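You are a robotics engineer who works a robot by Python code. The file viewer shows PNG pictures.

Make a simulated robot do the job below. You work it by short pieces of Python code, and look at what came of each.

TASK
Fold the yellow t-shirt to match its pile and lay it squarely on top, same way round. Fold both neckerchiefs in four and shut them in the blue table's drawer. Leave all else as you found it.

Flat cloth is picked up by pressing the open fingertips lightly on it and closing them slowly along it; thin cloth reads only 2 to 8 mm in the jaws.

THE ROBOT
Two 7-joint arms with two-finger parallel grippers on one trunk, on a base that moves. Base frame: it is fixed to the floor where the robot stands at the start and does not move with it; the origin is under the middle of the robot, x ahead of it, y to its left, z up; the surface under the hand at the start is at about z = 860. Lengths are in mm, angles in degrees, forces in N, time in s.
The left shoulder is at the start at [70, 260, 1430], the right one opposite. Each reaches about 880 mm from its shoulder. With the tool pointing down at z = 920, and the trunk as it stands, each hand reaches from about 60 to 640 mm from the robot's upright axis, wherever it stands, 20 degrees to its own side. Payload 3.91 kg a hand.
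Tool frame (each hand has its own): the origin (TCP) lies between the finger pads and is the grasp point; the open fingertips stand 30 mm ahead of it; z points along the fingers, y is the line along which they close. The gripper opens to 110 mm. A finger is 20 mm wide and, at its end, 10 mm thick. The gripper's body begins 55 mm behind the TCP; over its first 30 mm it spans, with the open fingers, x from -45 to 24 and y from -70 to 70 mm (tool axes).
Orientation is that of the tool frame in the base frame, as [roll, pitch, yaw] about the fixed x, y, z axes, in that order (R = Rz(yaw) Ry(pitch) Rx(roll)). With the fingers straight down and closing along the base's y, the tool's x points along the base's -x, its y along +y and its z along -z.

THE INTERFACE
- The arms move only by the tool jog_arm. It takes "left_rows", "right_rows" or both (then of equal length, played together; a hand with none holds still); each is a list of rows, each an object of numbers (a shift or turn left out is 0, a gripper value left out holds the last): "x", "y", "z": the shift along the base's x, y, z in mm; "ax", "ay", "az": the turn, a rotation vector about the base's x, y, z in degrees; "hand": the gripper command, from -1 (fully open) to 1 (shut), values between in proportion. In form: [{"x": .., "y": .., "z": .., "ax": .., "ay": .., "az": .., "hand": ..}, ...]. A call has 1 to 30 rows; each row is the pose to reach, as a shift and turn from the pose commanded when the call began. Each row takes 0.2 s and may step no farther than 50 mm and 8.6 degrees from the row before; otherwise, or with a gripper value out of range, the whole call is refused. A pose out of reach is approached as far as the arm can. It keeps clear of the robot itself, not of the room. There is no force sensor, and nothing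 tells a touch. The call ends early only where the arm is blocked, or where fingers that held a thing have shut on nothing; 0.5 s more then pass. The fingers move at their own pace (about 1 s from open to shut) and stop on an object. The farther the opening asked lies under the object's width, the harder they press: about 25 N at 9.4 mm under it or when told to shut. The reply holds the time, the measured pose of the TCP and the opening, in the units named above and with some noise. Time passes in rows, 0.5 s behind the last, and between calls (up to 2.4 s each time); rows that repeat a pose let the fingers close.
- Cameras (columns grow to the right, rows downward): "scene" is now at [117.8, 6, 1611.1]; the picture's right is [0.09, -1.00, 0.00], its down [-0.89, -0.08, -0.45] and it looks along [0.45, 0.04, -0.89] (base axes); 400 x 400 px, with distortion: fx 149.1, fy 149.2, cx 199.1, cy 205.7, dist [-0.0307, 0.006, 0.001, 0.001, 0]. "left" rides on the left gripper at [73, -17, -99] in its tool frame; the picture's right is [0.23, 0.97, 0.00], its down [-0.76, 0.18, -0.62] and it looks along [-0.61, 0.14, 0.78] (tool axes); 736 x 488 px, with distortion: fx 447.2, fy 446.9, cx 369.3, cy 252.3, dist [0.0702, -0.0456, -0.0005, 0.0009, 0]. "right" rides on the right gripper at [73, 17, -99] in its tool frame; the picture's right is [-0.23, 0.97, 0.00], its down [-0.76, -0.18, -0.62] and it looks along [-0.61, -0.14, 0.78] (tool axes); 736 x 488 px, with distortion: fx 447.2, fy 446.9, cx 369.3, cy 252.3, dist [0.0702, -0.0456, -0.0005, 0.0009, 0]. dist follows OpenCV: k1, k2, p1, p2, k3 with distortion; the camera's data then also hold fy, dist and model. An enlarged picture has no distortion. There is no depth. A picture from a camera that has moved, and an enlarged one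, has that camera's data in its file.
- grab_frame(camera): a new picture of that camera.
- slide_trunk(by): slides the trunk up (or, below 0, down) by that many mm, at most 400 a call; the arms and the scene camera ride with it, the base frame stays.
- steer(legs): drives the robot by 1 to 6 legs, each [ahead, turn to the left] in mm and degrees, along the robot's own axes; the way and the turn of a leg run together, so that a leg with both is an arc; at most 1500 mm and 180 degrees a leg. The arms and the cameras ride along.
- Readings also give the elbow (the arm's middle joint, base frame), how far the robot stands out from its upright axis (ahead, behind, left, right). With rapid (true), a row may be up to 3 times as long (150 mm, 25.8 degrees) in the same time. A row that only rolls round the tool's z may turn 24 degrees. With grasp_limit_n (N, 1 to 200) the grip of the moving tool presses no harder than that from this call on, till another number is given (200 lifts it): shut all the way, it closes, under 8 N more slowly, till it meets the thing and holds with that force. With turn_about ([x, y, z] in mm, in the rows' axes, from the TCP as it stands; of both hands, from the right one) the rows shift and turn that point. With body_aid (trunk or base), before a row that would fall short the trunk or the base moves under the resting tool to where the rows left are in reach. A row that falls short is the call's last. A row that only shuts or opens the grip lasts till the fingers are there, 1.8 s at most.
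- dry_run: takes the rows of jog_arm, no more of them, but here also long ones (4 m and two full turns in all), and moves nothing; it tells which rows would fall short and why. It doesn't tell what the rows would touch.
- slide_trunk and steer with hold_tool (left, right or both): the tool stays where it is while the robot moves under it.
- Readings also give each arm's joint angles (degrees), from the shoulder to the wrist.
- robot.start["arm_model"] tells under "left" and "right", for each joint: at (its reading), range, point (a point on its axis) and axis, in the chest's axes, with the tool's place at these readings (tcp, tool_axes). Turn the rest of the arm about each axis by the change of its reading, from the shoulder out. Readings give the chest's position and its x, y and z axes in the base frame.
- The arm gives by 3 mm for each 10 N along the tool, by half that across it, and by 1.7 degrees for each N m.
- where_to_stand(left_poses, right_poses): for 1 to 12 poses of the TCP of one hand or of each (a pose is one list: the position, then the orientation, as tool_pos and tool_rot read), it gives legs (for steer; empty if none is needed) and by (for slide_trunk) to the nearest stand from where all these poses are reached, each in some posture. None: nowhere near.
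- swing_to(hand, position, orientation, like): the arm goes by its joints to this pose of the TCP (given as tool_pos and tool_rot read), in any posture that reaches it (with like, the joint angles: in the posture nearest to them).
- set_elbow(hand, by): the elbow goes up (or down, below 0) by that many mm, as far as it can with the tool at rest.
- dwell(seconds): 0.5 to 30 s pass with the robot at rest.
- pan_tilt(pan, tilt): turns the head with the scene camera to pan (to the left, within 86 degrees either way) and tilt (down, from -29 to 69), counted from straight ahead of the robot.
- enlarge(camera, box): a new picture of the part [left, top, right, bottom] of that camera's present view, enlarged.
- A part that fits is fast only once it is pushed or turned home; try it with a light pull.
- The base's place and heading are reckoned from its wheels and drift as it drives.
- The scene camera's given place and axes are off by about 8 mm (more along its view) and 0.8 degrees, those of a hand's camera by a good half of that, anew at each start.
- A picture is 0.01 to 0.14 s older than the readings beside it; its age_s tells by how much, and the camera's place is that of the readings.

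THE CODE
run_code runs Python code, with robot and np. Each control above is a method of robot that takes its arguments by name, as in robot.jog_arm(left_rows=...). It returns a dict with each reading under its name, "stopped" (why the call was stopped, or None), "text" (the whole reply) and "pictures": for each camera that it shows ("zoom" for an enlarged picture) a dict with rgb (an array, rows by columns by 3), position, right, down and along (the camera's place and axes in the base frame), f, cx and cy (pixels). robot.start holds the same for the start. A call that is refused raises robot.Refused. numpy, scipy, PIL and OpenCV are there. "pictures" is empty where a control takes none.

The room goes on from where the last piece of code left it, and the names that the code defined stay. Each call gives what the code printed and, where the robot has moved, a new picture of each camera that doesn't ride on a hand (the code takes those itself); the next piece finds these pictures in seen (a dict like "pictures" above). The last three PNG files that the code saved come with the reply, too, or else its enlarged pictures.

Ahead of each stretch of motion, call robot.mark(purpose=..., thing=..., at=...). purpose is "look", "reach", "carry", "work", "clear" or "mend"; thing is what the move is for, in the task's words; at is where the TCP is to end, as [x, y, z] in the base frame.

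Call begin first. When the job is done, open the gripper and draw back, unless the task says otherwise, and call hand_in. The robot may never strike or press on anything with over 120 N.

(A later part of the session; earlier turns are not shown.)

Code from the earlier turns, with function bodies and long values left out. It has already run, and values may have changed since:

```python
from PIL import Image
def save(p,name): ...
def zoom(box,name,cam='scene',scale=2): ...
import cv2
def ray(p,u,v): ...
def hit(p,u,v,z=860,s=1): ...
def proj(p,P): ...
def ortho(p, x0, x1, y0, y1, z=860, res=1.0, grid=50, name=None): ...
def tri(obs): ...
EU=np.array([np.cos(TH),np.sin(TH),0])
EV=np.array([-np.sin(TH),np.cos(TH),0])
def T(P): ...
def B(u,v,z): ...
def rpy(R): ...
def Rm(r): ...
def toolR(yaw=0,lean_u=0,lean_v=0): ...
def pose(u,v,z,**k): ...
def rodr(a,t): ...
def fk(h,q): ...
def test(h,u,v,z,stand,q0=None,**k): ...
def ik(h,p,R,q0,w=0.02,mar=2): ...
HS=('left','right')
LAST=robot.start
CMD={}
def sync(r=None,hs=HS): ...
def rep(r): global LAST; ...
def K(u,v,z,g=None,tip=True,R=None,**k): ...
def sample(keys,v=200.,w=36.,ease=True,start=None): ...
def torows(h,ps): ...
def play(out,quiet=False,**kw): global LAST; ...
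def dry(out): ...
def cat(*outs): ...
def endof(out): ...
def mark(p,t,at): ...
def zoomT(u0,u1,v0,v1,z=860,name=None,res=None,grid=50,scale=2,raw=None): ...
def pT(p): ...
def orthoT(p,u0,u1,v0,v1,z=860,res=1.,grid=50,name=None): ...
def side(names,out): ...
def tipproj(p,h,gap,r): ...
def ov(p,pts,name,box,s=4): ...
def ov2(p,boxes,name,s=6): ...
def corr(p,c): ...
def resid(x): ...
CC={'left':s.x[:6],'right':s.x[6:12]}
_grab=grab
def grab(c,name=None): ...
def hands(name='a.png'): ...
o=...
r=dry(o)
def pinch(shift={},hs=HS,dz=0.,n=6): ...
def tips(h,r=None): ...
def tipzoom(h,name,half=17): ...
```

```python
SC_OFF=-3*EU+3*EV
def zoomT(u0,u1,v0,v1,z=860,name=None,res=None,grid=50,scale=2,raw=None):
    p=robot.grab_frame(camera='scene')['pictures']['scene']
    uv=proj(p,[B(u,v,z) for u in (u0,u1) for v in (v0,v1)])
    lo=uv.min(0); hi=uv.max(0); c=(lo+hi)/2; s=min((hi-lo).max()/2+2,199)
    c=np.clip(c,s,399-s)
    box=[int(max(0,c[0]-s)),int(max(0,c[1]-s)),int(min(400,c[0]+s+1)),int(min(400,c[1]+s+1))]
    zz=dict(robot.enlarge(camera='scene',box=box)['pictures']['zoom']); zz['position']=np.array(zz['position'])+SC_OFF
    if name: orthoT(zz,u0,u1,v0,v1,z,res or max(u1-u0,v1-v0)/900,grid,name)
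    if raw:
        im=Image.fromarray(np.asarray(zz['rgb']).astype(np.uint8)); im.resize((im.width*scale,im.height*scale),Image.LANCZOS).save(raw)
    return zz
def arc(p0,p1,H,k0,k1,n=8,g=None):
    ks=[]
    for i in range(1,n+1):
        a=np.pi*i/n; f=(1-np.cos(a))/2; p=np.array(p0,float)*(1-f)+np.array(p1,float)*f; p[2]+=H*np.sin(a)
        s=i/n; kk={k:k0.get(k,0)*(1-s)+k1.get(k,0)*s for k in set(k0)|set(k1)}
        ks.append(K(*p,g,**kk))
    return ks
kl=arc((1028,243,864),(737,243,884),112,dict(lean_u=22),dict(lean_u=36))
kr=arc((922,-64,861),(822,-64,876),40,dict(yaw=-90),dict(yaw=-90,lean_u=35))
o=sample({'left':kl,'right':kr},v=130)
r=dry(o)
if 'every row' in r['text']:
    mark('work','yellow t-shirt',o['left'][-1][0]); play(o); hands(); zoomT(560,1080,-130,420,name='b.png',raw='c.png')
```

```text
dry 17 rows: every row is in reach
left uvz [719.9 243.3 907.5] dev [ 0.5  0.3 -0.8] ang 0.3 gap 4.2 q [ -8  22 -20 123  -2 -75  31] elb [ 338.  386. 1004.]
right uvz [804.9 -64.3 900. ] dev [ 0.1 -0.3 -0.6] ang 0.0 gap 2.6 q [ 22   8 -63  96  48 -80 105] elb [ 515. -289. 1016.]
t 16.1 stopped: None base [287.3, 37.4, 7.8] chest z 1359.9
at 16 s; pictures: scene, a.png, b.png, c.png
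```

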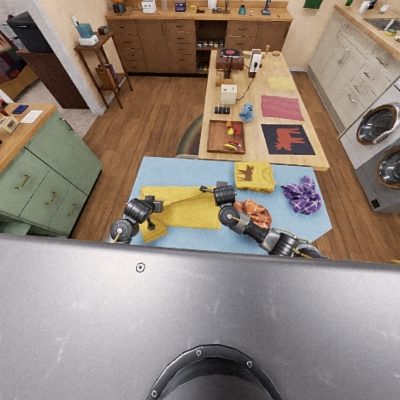

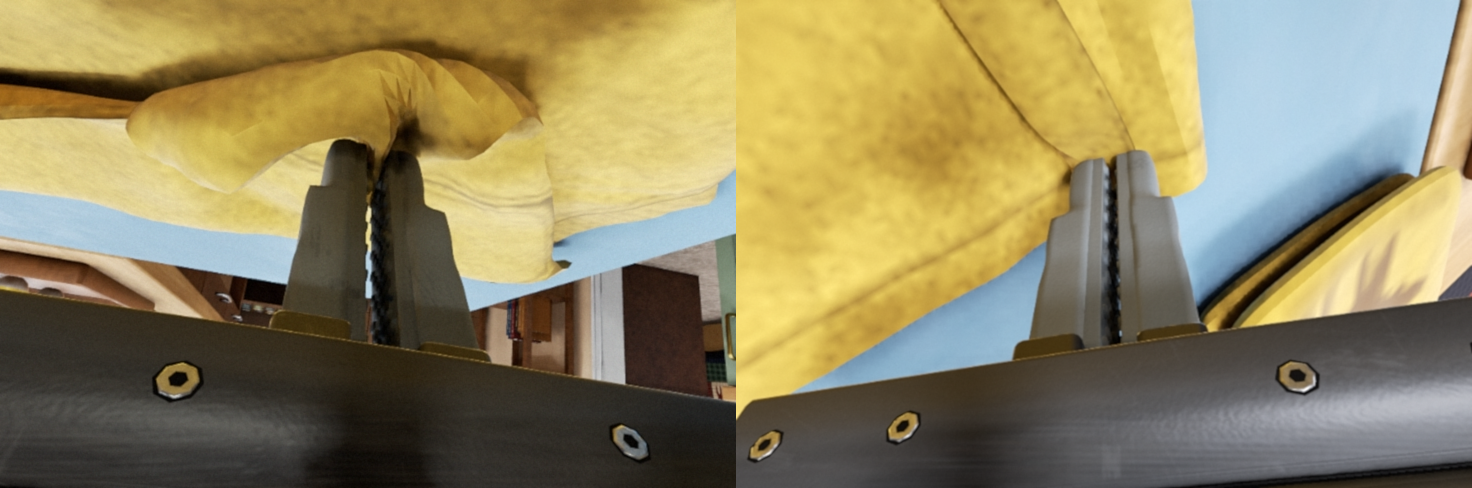

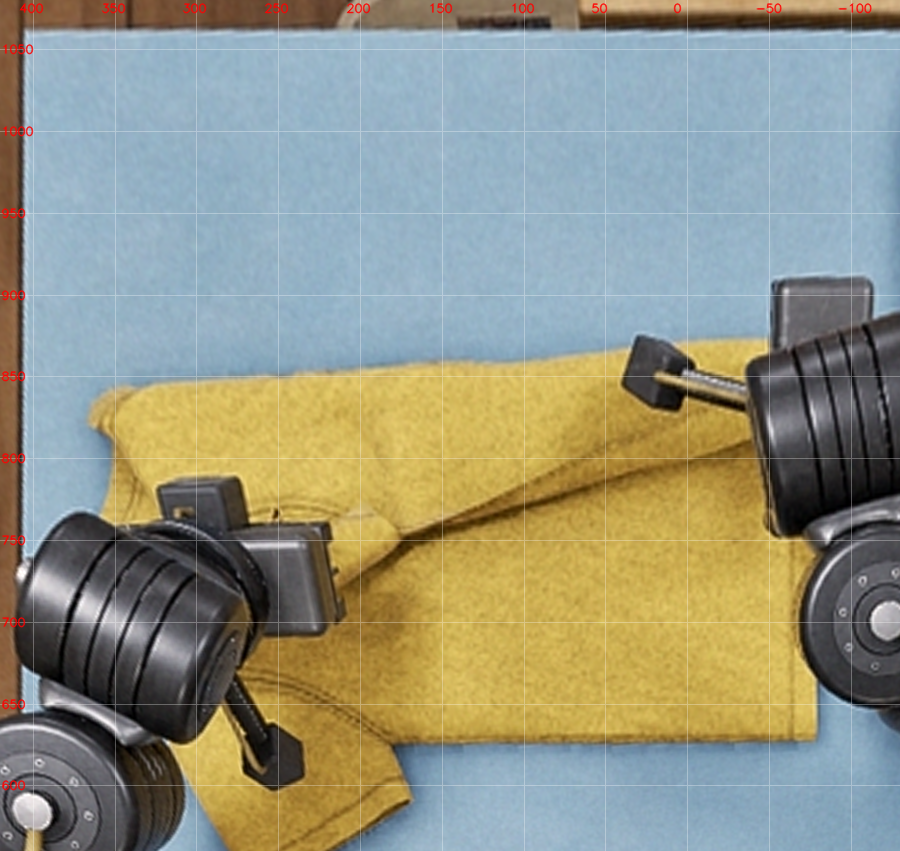

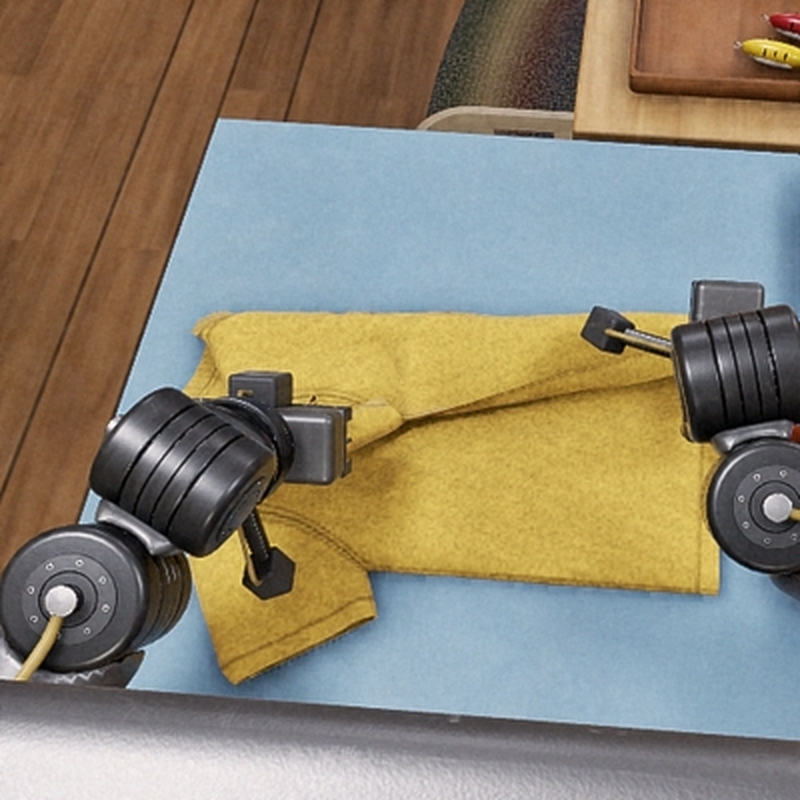

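```python
kl=[K(755,243,935,lean_u=34),K(800,243,985,lean_u=33),K(862,243,1003,lean_u=33),K(822,243,965,lean_u=36),K(795,243,925,lean_u=38),K(786,243,897,lean_u=38)]
kr=[K(826,-64,886,yaw=-90,lean_u=33),K(845,-64,900,yaw=-90,lean_u=30),K(862,-64,903,yaw=-90,lean_u=28),K(848,-64,896,yaw=-90,lean_u=32),K(838,-64,885,yaw=-90,lean_u=35),K(834,-64,878,yaw=-90,lean_u=35)]
o=sample({'left':kl,'right':kr},v=120)
r=dry(o)
if 'every row' in r['text']:
    mark('mend','yellow t-shirt',o['left'][-1][0]); play(o); hands(); zoomT(560,1080,-130,420,name='b.png',raw='c.png')
```

```text
dry 15 rows: every row is in reach
left uvz [767.1 243.3 920. ] dev [-0.4  0.3 -0.6] ang 0.1 gap 4.2 q [ -4  15 -13 118  -8 -74  28] elb [368. 347. 992.]
right uvz [817.1 -64.3 902.2] dev [ 0.3 -0.3 -0.4] ang 0.4 gap 2.6 q [ 21   5 -58  94  46 -79 101] elb [ 510. -275. 1013.]
t 19.9 stopped: None base [287.3, 37.4, 7.8] chest z 1360.5
at 20 s; pictures: scene, a.png, b.png, c.png
```

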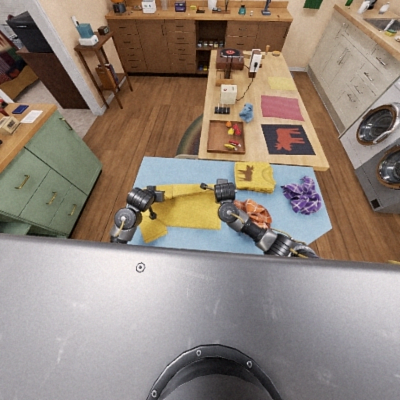

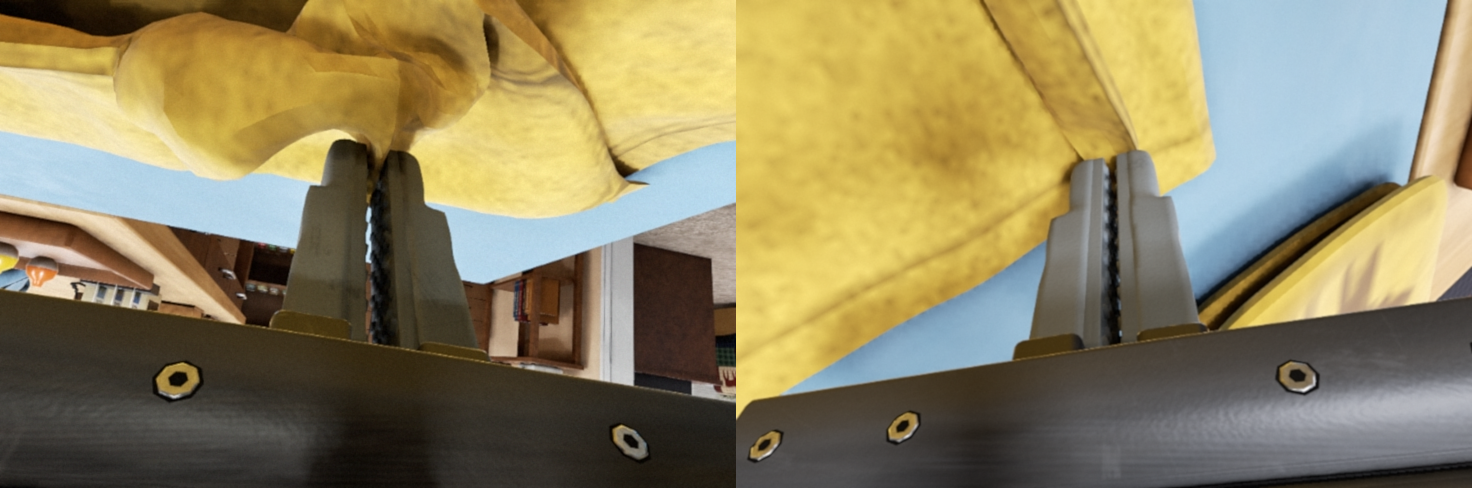

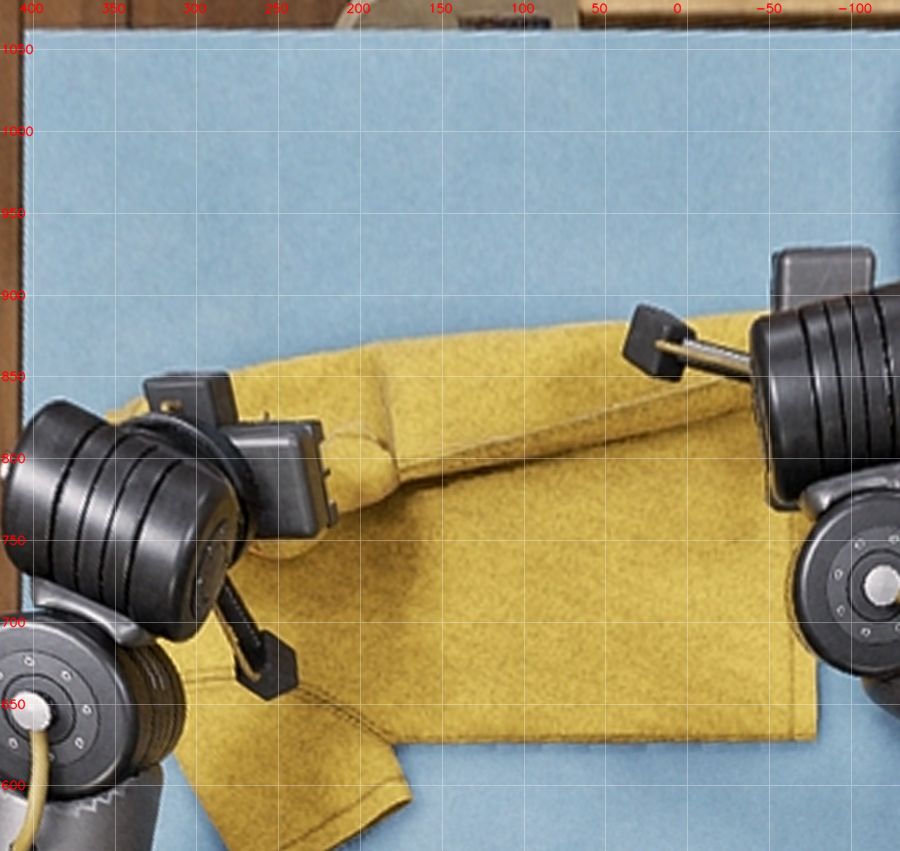

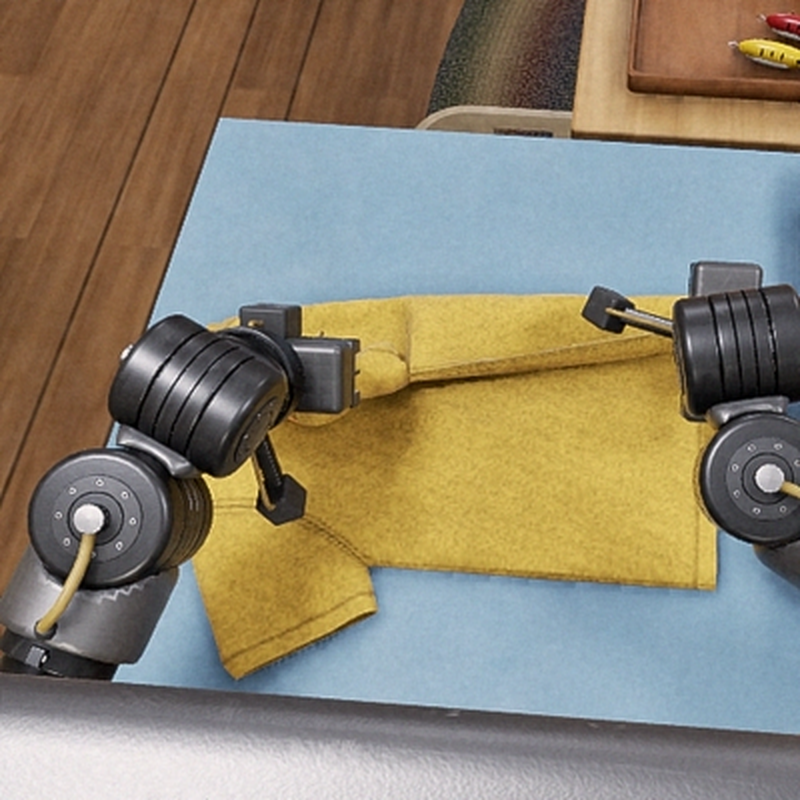

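```python
kl=[K(805,245,940,lean_u=36),K(860,246,975,lean_u=32),K(930,246,968,lean_u=27),K(1005,245,908,lean_u=24),K(1005,245,908,lean_u=24),
    K(965,249,936,lean_u=27),K(908,252,950,lean_u=31),K(852,252,938,lean_u=35),K(815,251,912,lean_u=38),K(802,250,890,lean_u=38)]
kr=[K(838,-64,888,yaw=-90,lean_u=33),K(858,-64,900,yaw=-90,lean_u=28),K(885,-64,902,yaw=-90,lean_u=22),K(912,-64,886,yaw=-90,lean_u=16),K(912,-64,886,yaw=-90,lean_u=16),
    K(898,-64,894,yaw=-90,lean_u=20),K(876,-64,899,yaw=-90,lean_u=25),K(853,-64,894,yaw=-90,lean_u=30),K(837,-64,885,yaw=-90,lean_u=34),K(831,-64,877,yaw=-90,lean_u=35)]
o=sample({'left':kl,'right':kr},v=130)
r=dry(o)
if 'every row' in r['text']:
    mark('mend','yellow t-shirt',o['left'][-1][0]); play(o); hands(); zoomT(560,1080,-130,420,name='b.png',raw='c.png')
```

```text
dry 22 rows: every row is in reach
left uvz [783.1 250.  912.3] dev [-0.5 -0.  -1.3] ang 0.4 gap 4.2 q [ -2  12 -10 115  -8 -73  23] elb [375. 332. 988.]
right uvz [814.3 -63.5 901.5] dev [ 0.5  0.5 -0.1] ang 0.2 gap 2.6 q [ 22   6 -60  95  48 -79 102] elb [ 513. -278. 1014.]
t 24.8 stopped: None base [287.3, 37.4, 7.8] chest z 1359.9
at 25 s; pictures: scene, a.png, b.png, c.png
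```

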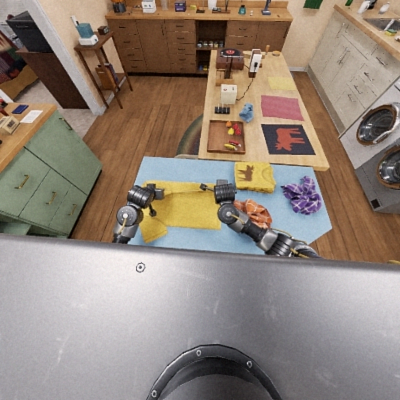

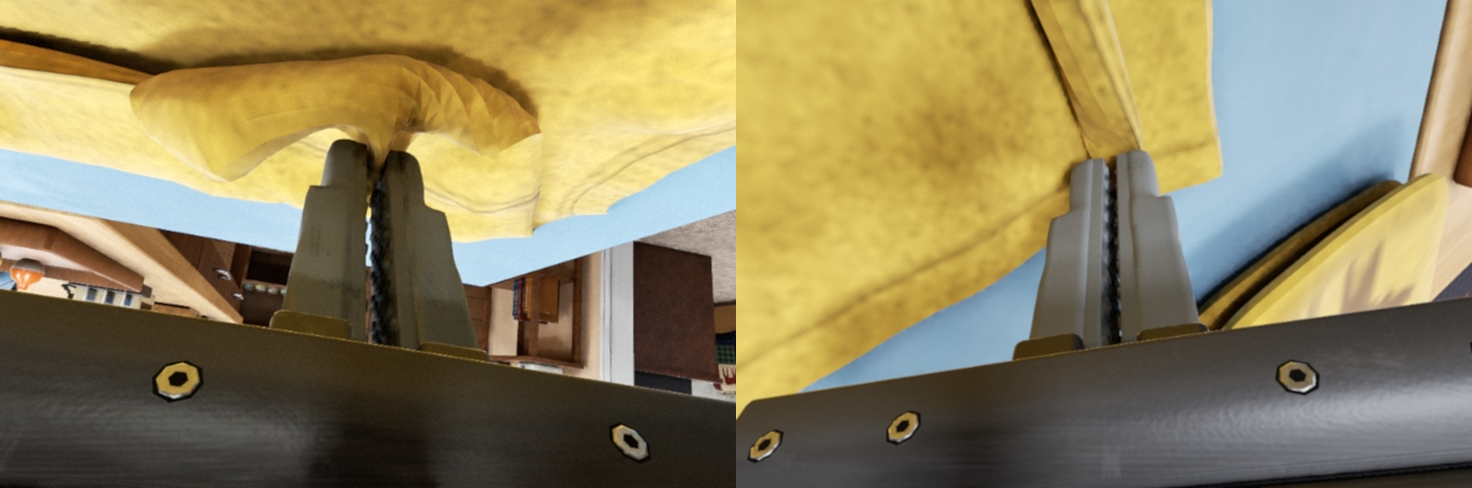

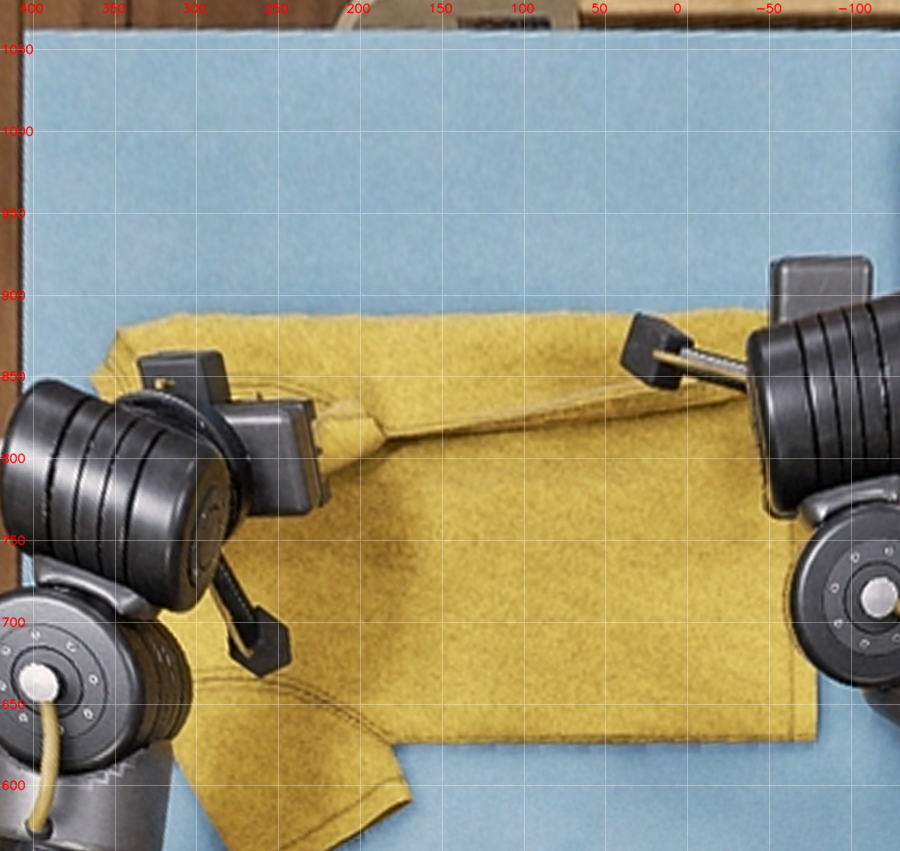

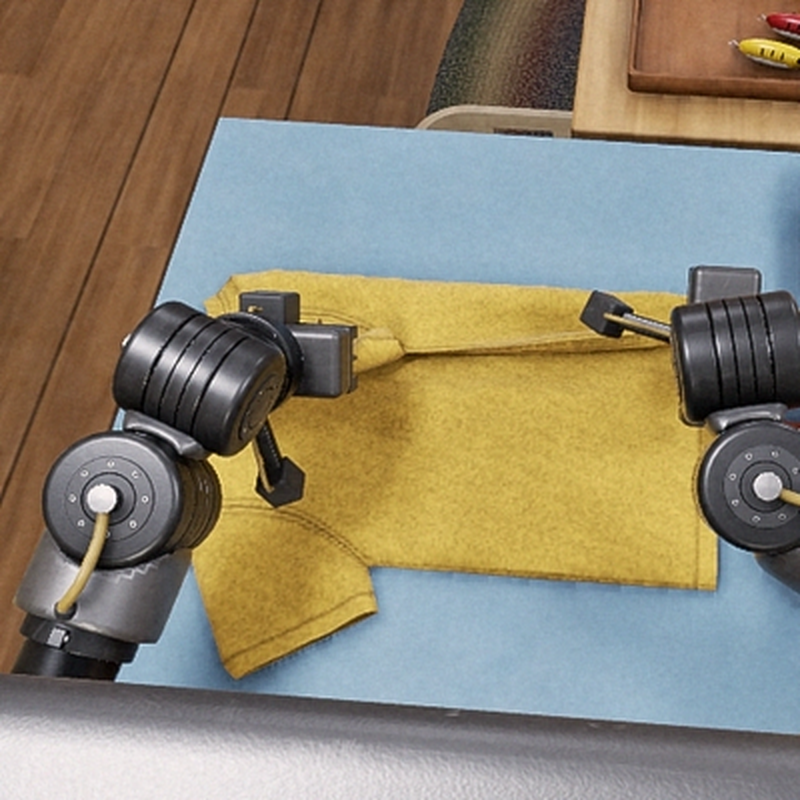

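```python
kl=[K(795,250,889,0,lean_u=38),K(793,250,891,22,lean_u=38),K(788,250,896,44,lean_u=38),K(745,250,915,44,lean_u=32)]
kr=[K(825,-64,877,0,yaw=-90,lean_u=35),K(822,-64,881,14,yaw=-90,lean_u=35),K(818,-64,887,28,yaw=-90,lean_u=35),K(785,-64,910,30,yaw=-90,lean_u=28)]
o=sample({'left':kl,'right':kr},v=[40,10,20,120])
r=dry(o)
if 'every row' in r['text']:
    mark('clear','yellow t-shirt',o['left'][-1][0]); play(o); hands(); zoomT(560,1080,-130,420,name='b.png',raw='c.png')
for sz in (1360,1430):
    st=(289,-4,sz)
    for yw in (-90,90):
        q=test('left',562,250,890,st,q0=LAST['left_joint angles'],yaw=yw); test('left',845,250,905,st,q0=q,yaw=yw,lean_u=-20)
    q=test('right',647,-64,890,st,q0=LAST['right_joint angles'],yaw=-90); test('right',770,-64,905,st,q0=q,yaw=-90,lean_u=-15)
```

```text
dry 9 rows: every row is in reach
left uvz [728.5 249.8 939.7] dev [-0.6 -0.2 -0.7] ang 0.2 gap 43.5 q [ -7  -4   8 126 -22 -87  14] elb [346. 233. 982.]
right uvz [770.9 -64.1 936. ] dev [ 0.  -0.1 -0.5] ang 0.2 gap 29.4 q [ 31  12 -75 105  57 -98 108] elb [ 559. -313. 1043.]
t 27.0 stopped: None base [287.3, 37.3, 7.8] chest z 1360.1
left (562, 250, 890) {'yaw': -90} err 0 0 [ -18  -11   12  131  -19 -112  -88] elbow [272 188 997]
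left (845, 250, 905) {'yaw': -90, 'lean_u': -20} err 22 2 [  36    0    0   59    0 -113  -89] elbow [ 606  253 1072]
left (562, 250, 890) {'yaw': 90} err 0 0 [ -18  -10   10  131  -16 -112   92] elbow [269 198 996]
left (845, 250, 905) {'yaw': 90, 'lean_u': -20} err 22 2 [  36    0    0   59    0 -113   91] elbow [ 606  253 1072]
right (647, -64, 890) {'yaw': -90} err 1 0 [   3   -1  -36  110    3 -113  124] elbow [ 406 -238  984]
right (770, -64, 905) {'yaw': -90, 'lean_u': -15} err 20 5 [  22  -13  -17   79    0 -113  111] elbow [ 523 -169 1031]
left (562, 250, 890) {'yaw': -90} err 0 0 [ -17  -14   21  119  -41 -100  -74] elbow [ 275  175 1069]
left (845, 250, 905) {'yaw': -90, 'lean_u': -20} err 0 0 [  37    0    7   47  -22 -105  -72] elbow [ 609  257 1145]
left (562, 250, 890) {'yaw': 90} err 0 0 [-21   1  -1 119   0 -98  92] elbow [ 251  259 1066]
left (845, 250, 905) {'yaw': 90, 'lean_u': -20} err 0 0 [  36    0    0   50    0 -105   91] elbow [ 604  253 1140]
right (647, -64, 890) {'yaw': -90} err 0 0 [  11    4  -59   95   57 -104   92] elbow [ 448 -265 1061]
right (770, -64, 905) {'yaw': -90, 'lean_u': -15} err 0 0 [  26  -11  -31   62   43 -108   79] elbow [ 546 -173 1113]
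at 27 s; pictures: scene, a.png, b.png, c.png
```

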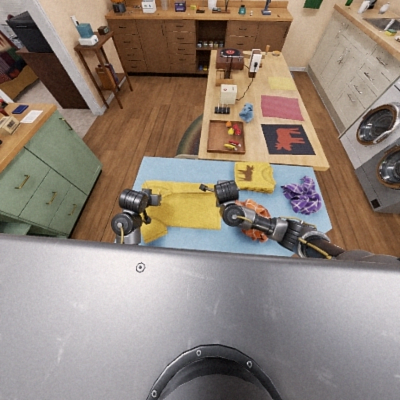

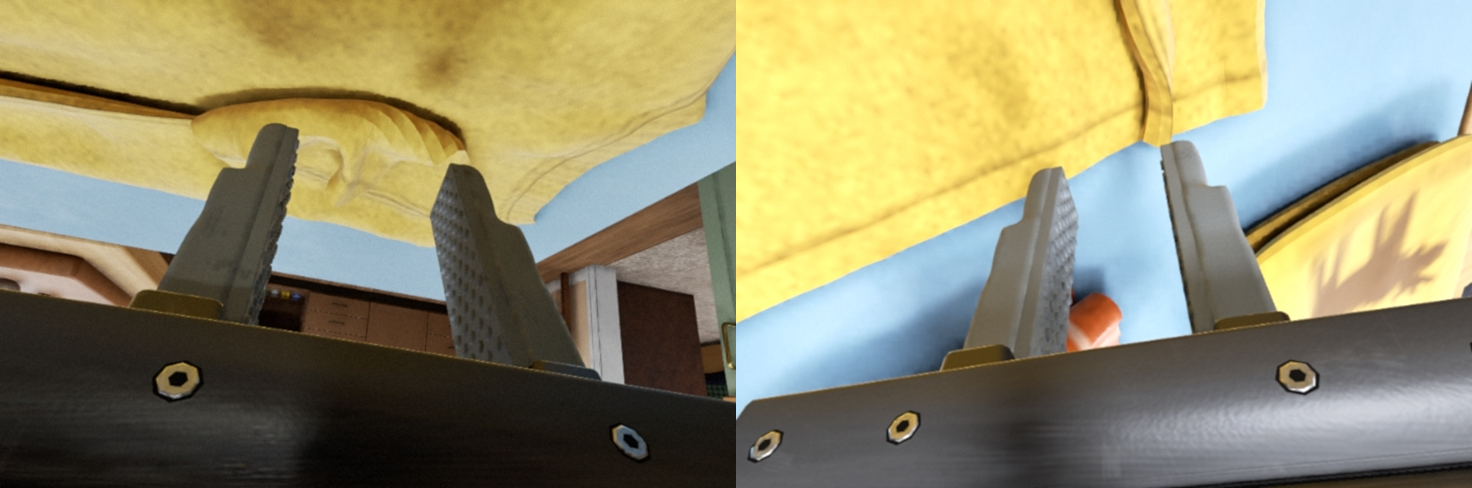

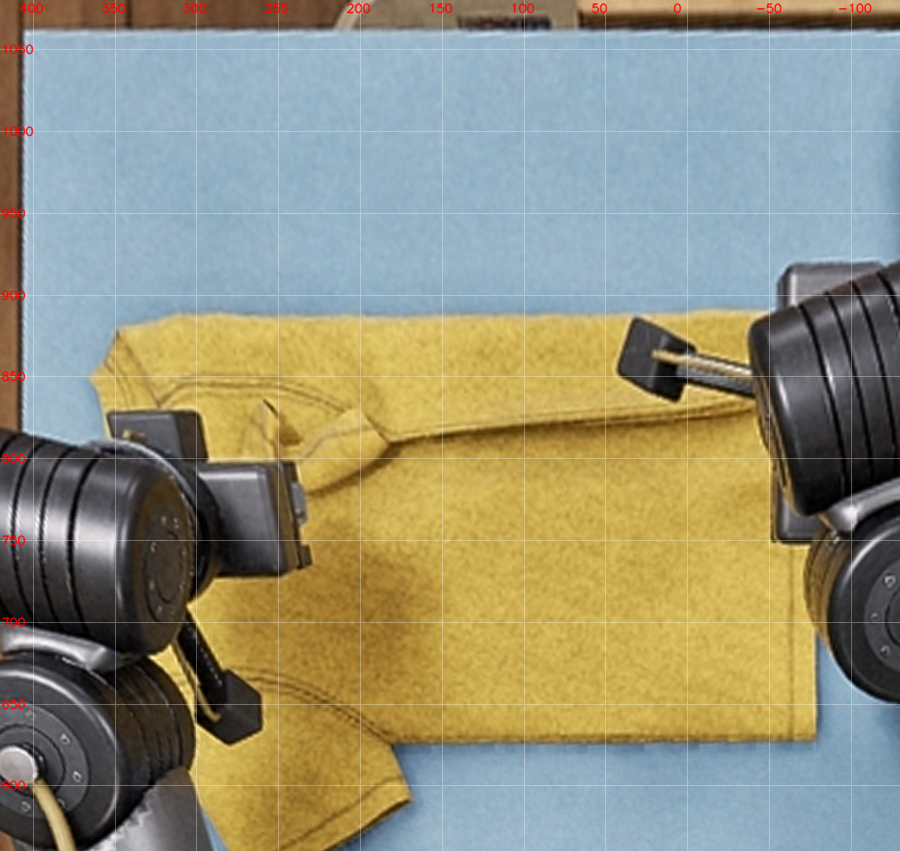

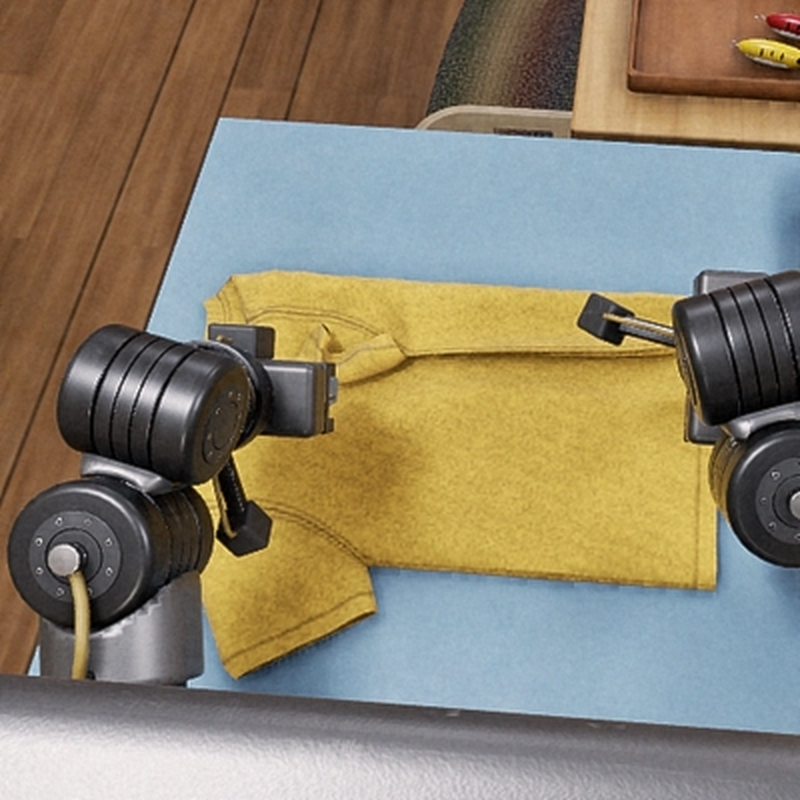

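```python
def zoomH(c,box,name,scale=1):
    z=corr(robot.enlarge(camera=c,box=list(box))['pictures']['zoom'],CC[c])
    im=Image.fromarray(np.asarray(z['rgb']).astype(np.uint8)); im.resize((im.width*scale,im.height*scale),Image.LANCZOS).save(name); return z
za=zoomH('left',[170,60,500,280],'a.png'); print(za['rgb'].shape)
zb=zoomT(740,890,160,310,z=870,name='b.png',raw='c.png',grid=25)
```

```text
(486, 736, 3)
at 27 s; pictures: a.png, b.png, c.png
```

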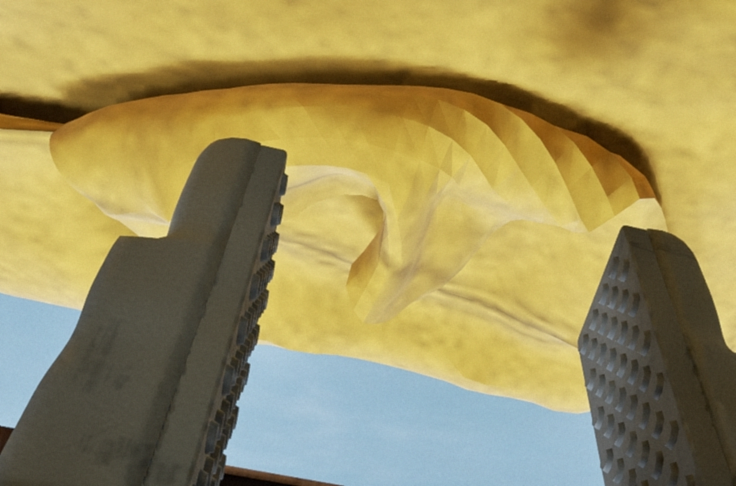

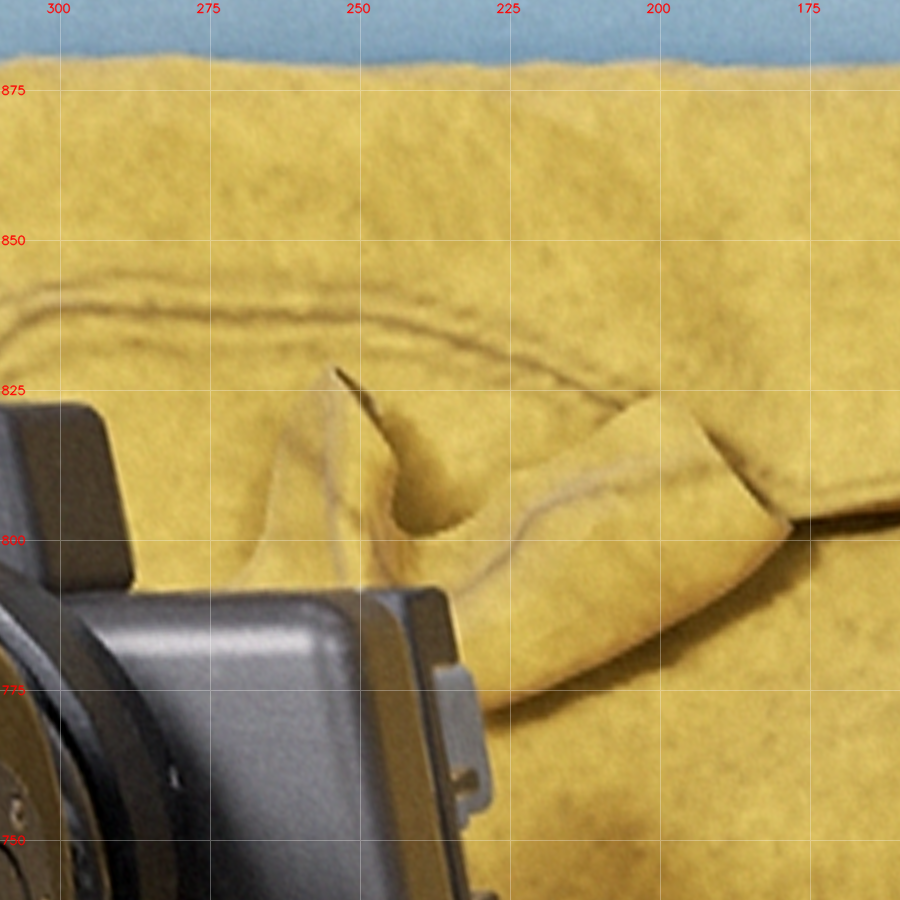

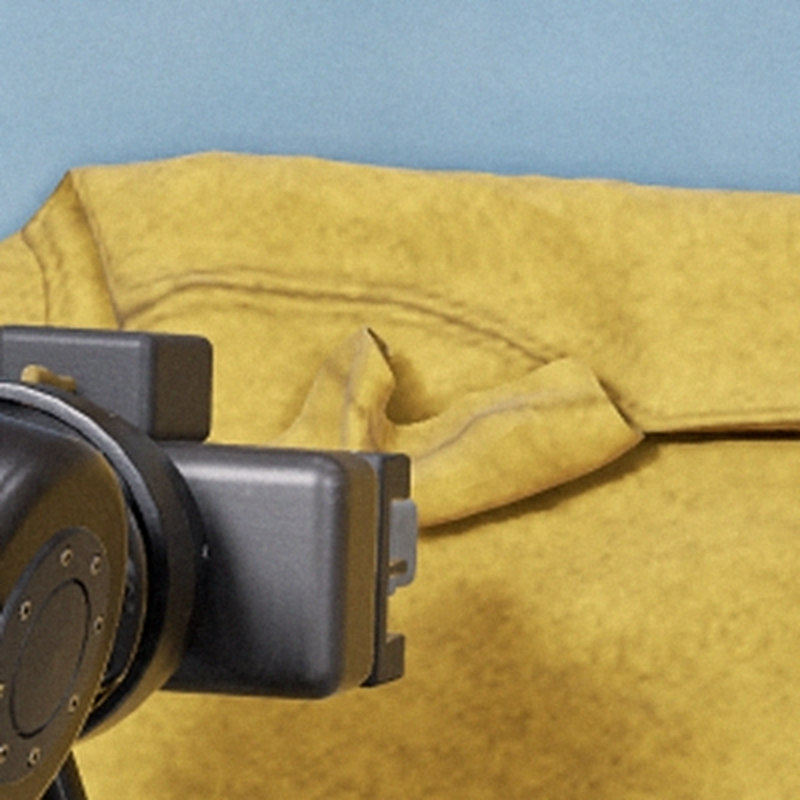

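```python
X,e=tri([(za,368,322,1),(zb,367,329,2)]); print(T(X),e)
X,e=tri([(za,50,135,1),(zb,643,435,2)]); print(T(X),e)
for z in (866,872,880): print(z,[T(hit(za,u,v,z)) for u,v in [(350,84),(480,95),(650,190),(200,95)]])
```

```text
[812.4 245.2 895.3] [np.float64(0.4), np.float64(0.4)]
[800.4 177.7 874.4] [np.float64(0.7), np.float64(0.7)]
866 [array([776.5, 233.3, 866. ]), array([771.3, 256.6, 866. ]), array([788. , 296.2, 866. ]), array([789.8, 205.7, 866. ])]
872 [array([768.7, 233.3, 872. ]), array([763.8, 255.5, 872. ]), array([779.6, 293.1, 872. ]), array([781.3, 207.1, 872. ])]
880 [array([758.3, 233.4, 880. ]), array([753.7, 254. , 880. ]), array([768.5, 288.9, 880. ]), array([770. , 209.1, 880. ])]
at 27 s; pictures: none, as the robot has not moved
```

```python
mark('reach','yellow t-shirt',B(838,240,903))
r=robot.slide_trunk(by=70); sync(r); rep(r)
kl=[K(800,245,955,25,lean_u=16,yaw=-45),K(840,240,910,4,yaw=-90),K(836,239,874,4,yaw=-90)]
kr=[K(745,-64,960,30,yaw=-90,lean_u=18),K(690,-64,930,30,yaw=-90,lean_u=8),K(660,-64,915,30,yaw=-90,lean_u=3)]
o1=sample({'left':kl,'right':kr},v=[150,150,100],w=40)
kl=[K(770,239,872,yaw=-90),K(695,242,869,yaw=-90),K(650,246,900,15,yaw=-90),K(585,250,915,30,yaw=-90)]
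o2=sample({'left':kl,'right':[None]*4},v=[90,90,140,140],start=endof(o1))
r=dry(cat(o1,o2))
if 'every row' in r['text']:
    mark('work','yellow t-shirt',B(695,242,899)); play(cat(o1,o2)); hands(); zoomT(560,1080,-130,420,name='b.png',raw='c.png')
```

```text
left uvz [ 728.9  250.5 1009.1] dev [0. 0. 0.] ang 0.0 gap 43.5 q [ -7  -5   9 126 -24 -86  14] elb [ 346.  229. 1052.]
right uvz [ 771.4  -64.4 1005.7] dev [0. 0. 0.] ang 0.0 gap 29.4 q [ 31  12 -74 105  56 -98 108] elb [ 558. -313. 1112.]
t 28.5 stopped: None base [287.2, 37.3, 7.8] chest z 1430.3
dry 29 rows: every row is in reach
left uvz [585.  249.6 945.4] dev [-0.  -0.4  0.4] ang 0.1 gap 30.1 q [ -16   -6    7  126  -12 -110  -86] elb [ 285.  219. 1060.]
right uvz [658.4 -63.6 945.3] dev [-0.1  0.4  0.3] ang 0.2 gap 29.4 q [  20    9  -68  105   57 -112  102] elb [ 494. -295. 1078.]
t 35.4 stopped: None base [287.3, 37.4, 7.8] chest z 1430.2
at 35 s; pictures: scene, a.png, b.png, c.png
```

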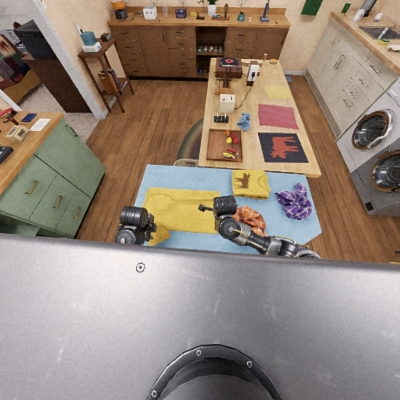

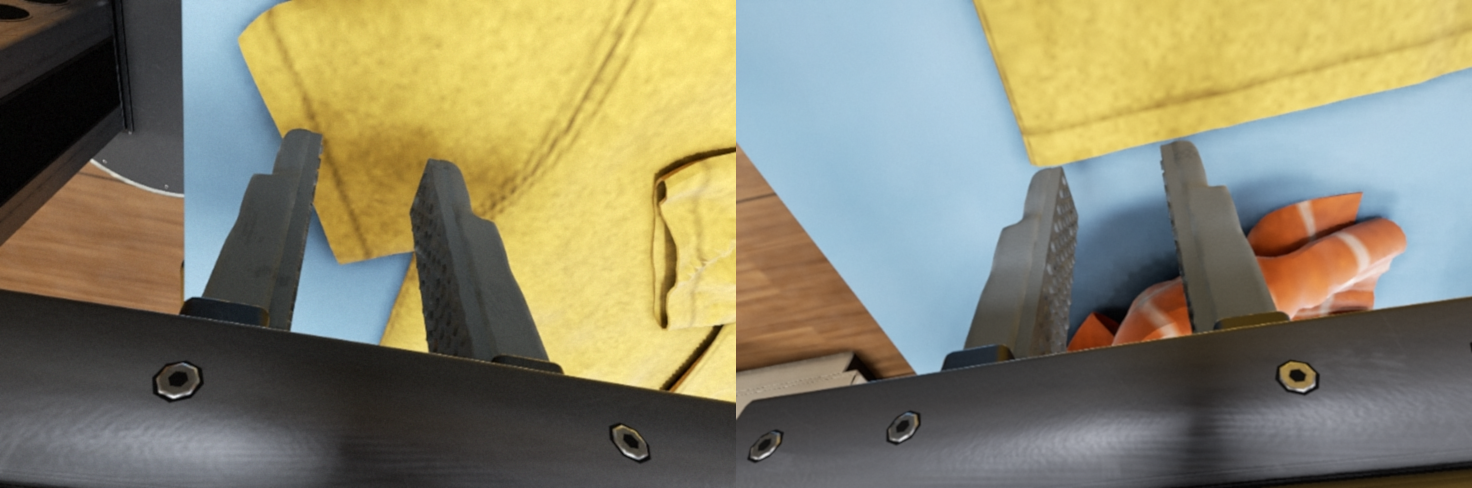

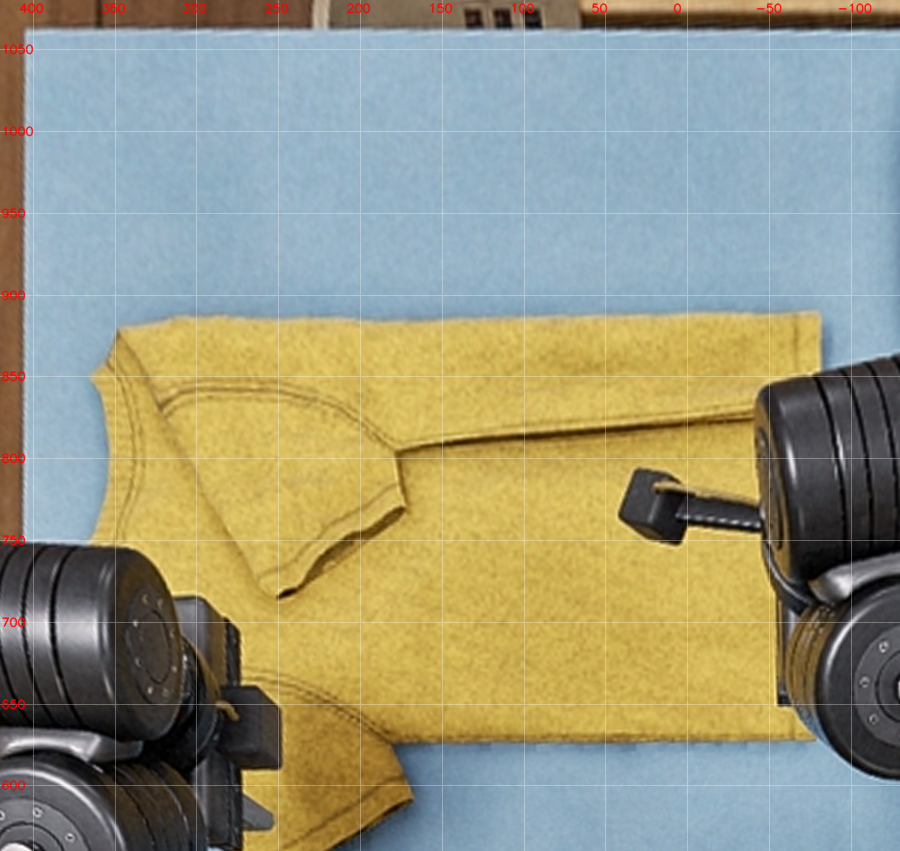

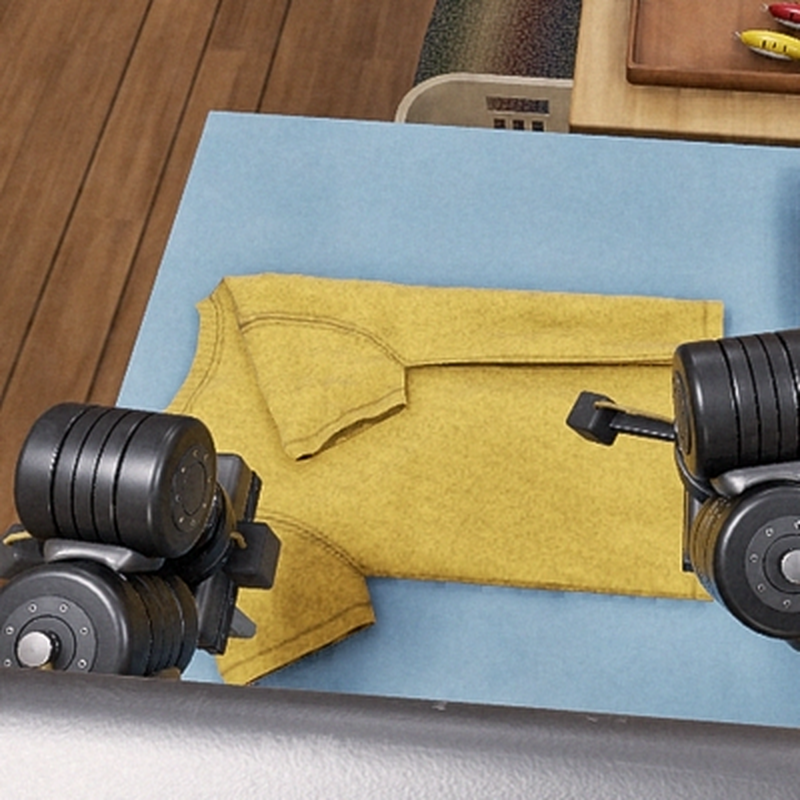

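```python
a,b=hands()
orthoT(a,480,780,100,400,862,.5,50,'t3.png'); orthoT(b,560,860,-200,100,862,.5,50,'t4.png'); side(['t3.png','t4.png'],'b.png')
print(T(hit(a,238,38,863)),T(hit(a,338,263,863)),T(hit(a,414,251,863)),T(hit(b,298,166,862)),T(hit(b,238,0,862)))
```

```text
[533.5 263.7 863. ] [588.2 167.5 863. ] [624. 184. 863.] [622.9 -76.8 862. ] [623.2 -11.2 862. ]
at 35 s; pictures: t3.png, t4.png, b.png
```

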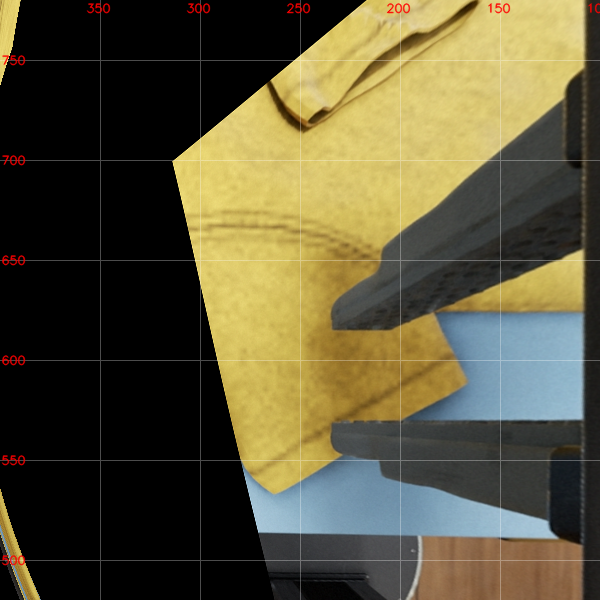

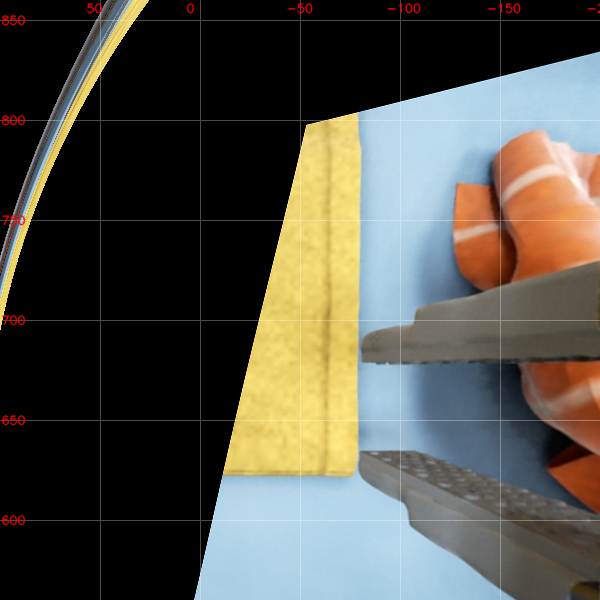

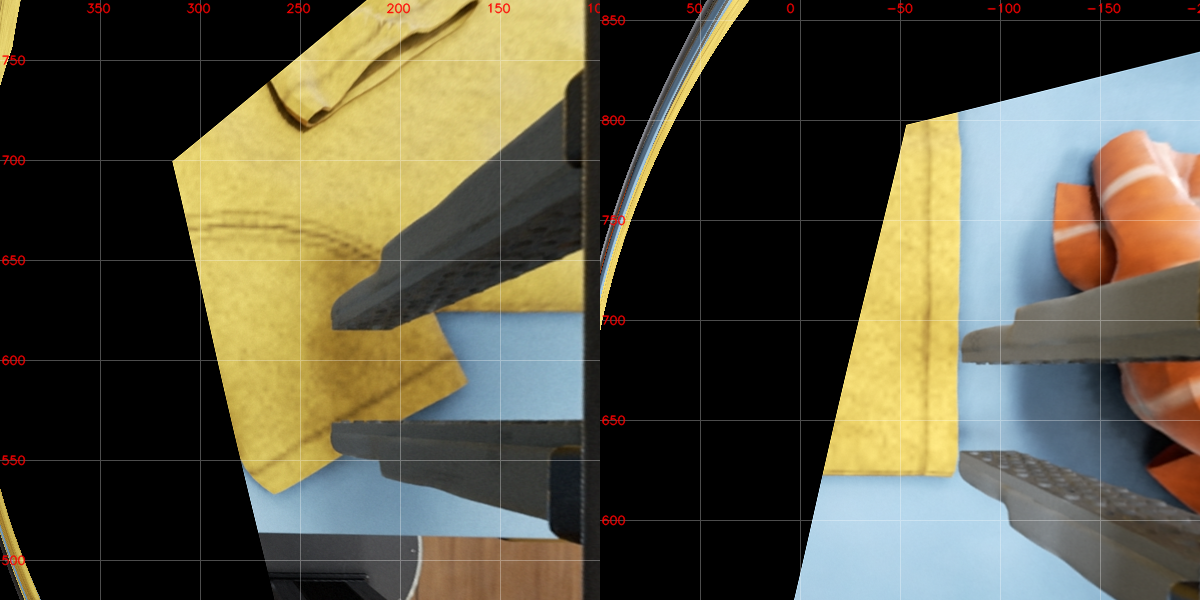

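```python
o1=sample({'left':[K(560,252,882,30,yaw=-90),K(559,252,865,30,yaw=-90),K(559,252,859.5,30,yaw=-90)],
          'right':[K(642,-63,882,30,yaw=-90),K(641,-63,865,30,yaw=-90),K(641,-63,859.5,30,yaw=-90)]},v=[120,80,20])
r=dry(o1)
if 'every row' in r['text']:
    mark('reach','yellow t-shirt',o1['left'][-1][0]); play(o1); 
    play(pinch({'right':EU*12,'left':EU*12})); hands()
    kl=arc((571,252,861),(835,252,885),98,dict(yaw=-90),dict(yaw=-90,lean_u=-18))
    kr=arc((653,-63,861),(764,-63,876),38,dict(yaw=-90),dict(yaw=-90,lean_u=-12))
    o=sample({'left':kl,'right':kr},v=130); dry(o)
```

```text
dry 6 rows: every row is in reach
left uvz [558.9 251.3 892.2] dev [-0.1 -0.7  2.7] ang 0.2 gap 30.1 q [-21  -4   6 120 -13 -98 -84] elb [ 251.  232. 1068.]
right uvz [640.6 -62.5 892.1] dev [-0.4  0.5  2.6] ang 0.4 gap 29.4 q [  12    5  -61   96   58 -104   92] elb [ 448. -268. 1062.]
t 36.8 stopped: None base [287.3, 37.4, 7.8] chest z 1430.6
left uvz [568.9 251.  892.2] dev [-2.1 -1.   2.7] ang 0.4 gap 1.9 q [ -20   -4    6  119  -13 -100  -84] elb [ 263.  232. 1064.]
right uvz [650.3 -62.7 892.3] dev [-2.7  0.3  2.8] ang 0.2 gap 0.0 q [  12    4  -59   94   58 -104   91] elb [ 451. -261. 1063.]
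t 38.5 stopped: None base [287.2, 37.3, 7.8] chest z 1430.2
dry 16 rows: left hand would fall short: row 4, 5, 6, 7, 8, 9, 10, 11, 12, 13, 14, 15, 16 (row 4: joint 6 at its end (1 is at the shoulder); short by 21.0 mm and 1.0 degrees; another posture of the arm reaches the last pose; with body_aid the robot looks for a place from which the rows are in reach)
right hand would fall short: row 15, 16 (row 15: the arm would meet the robot's body; short by 4.0 mm and 0.0 degrees; another posture of the arm reaches the last pose; with body_aid the robot looks for a place from which the rows are in reach)
at 39 s; pictures: scene, t1.png, t2.png, a.png
```

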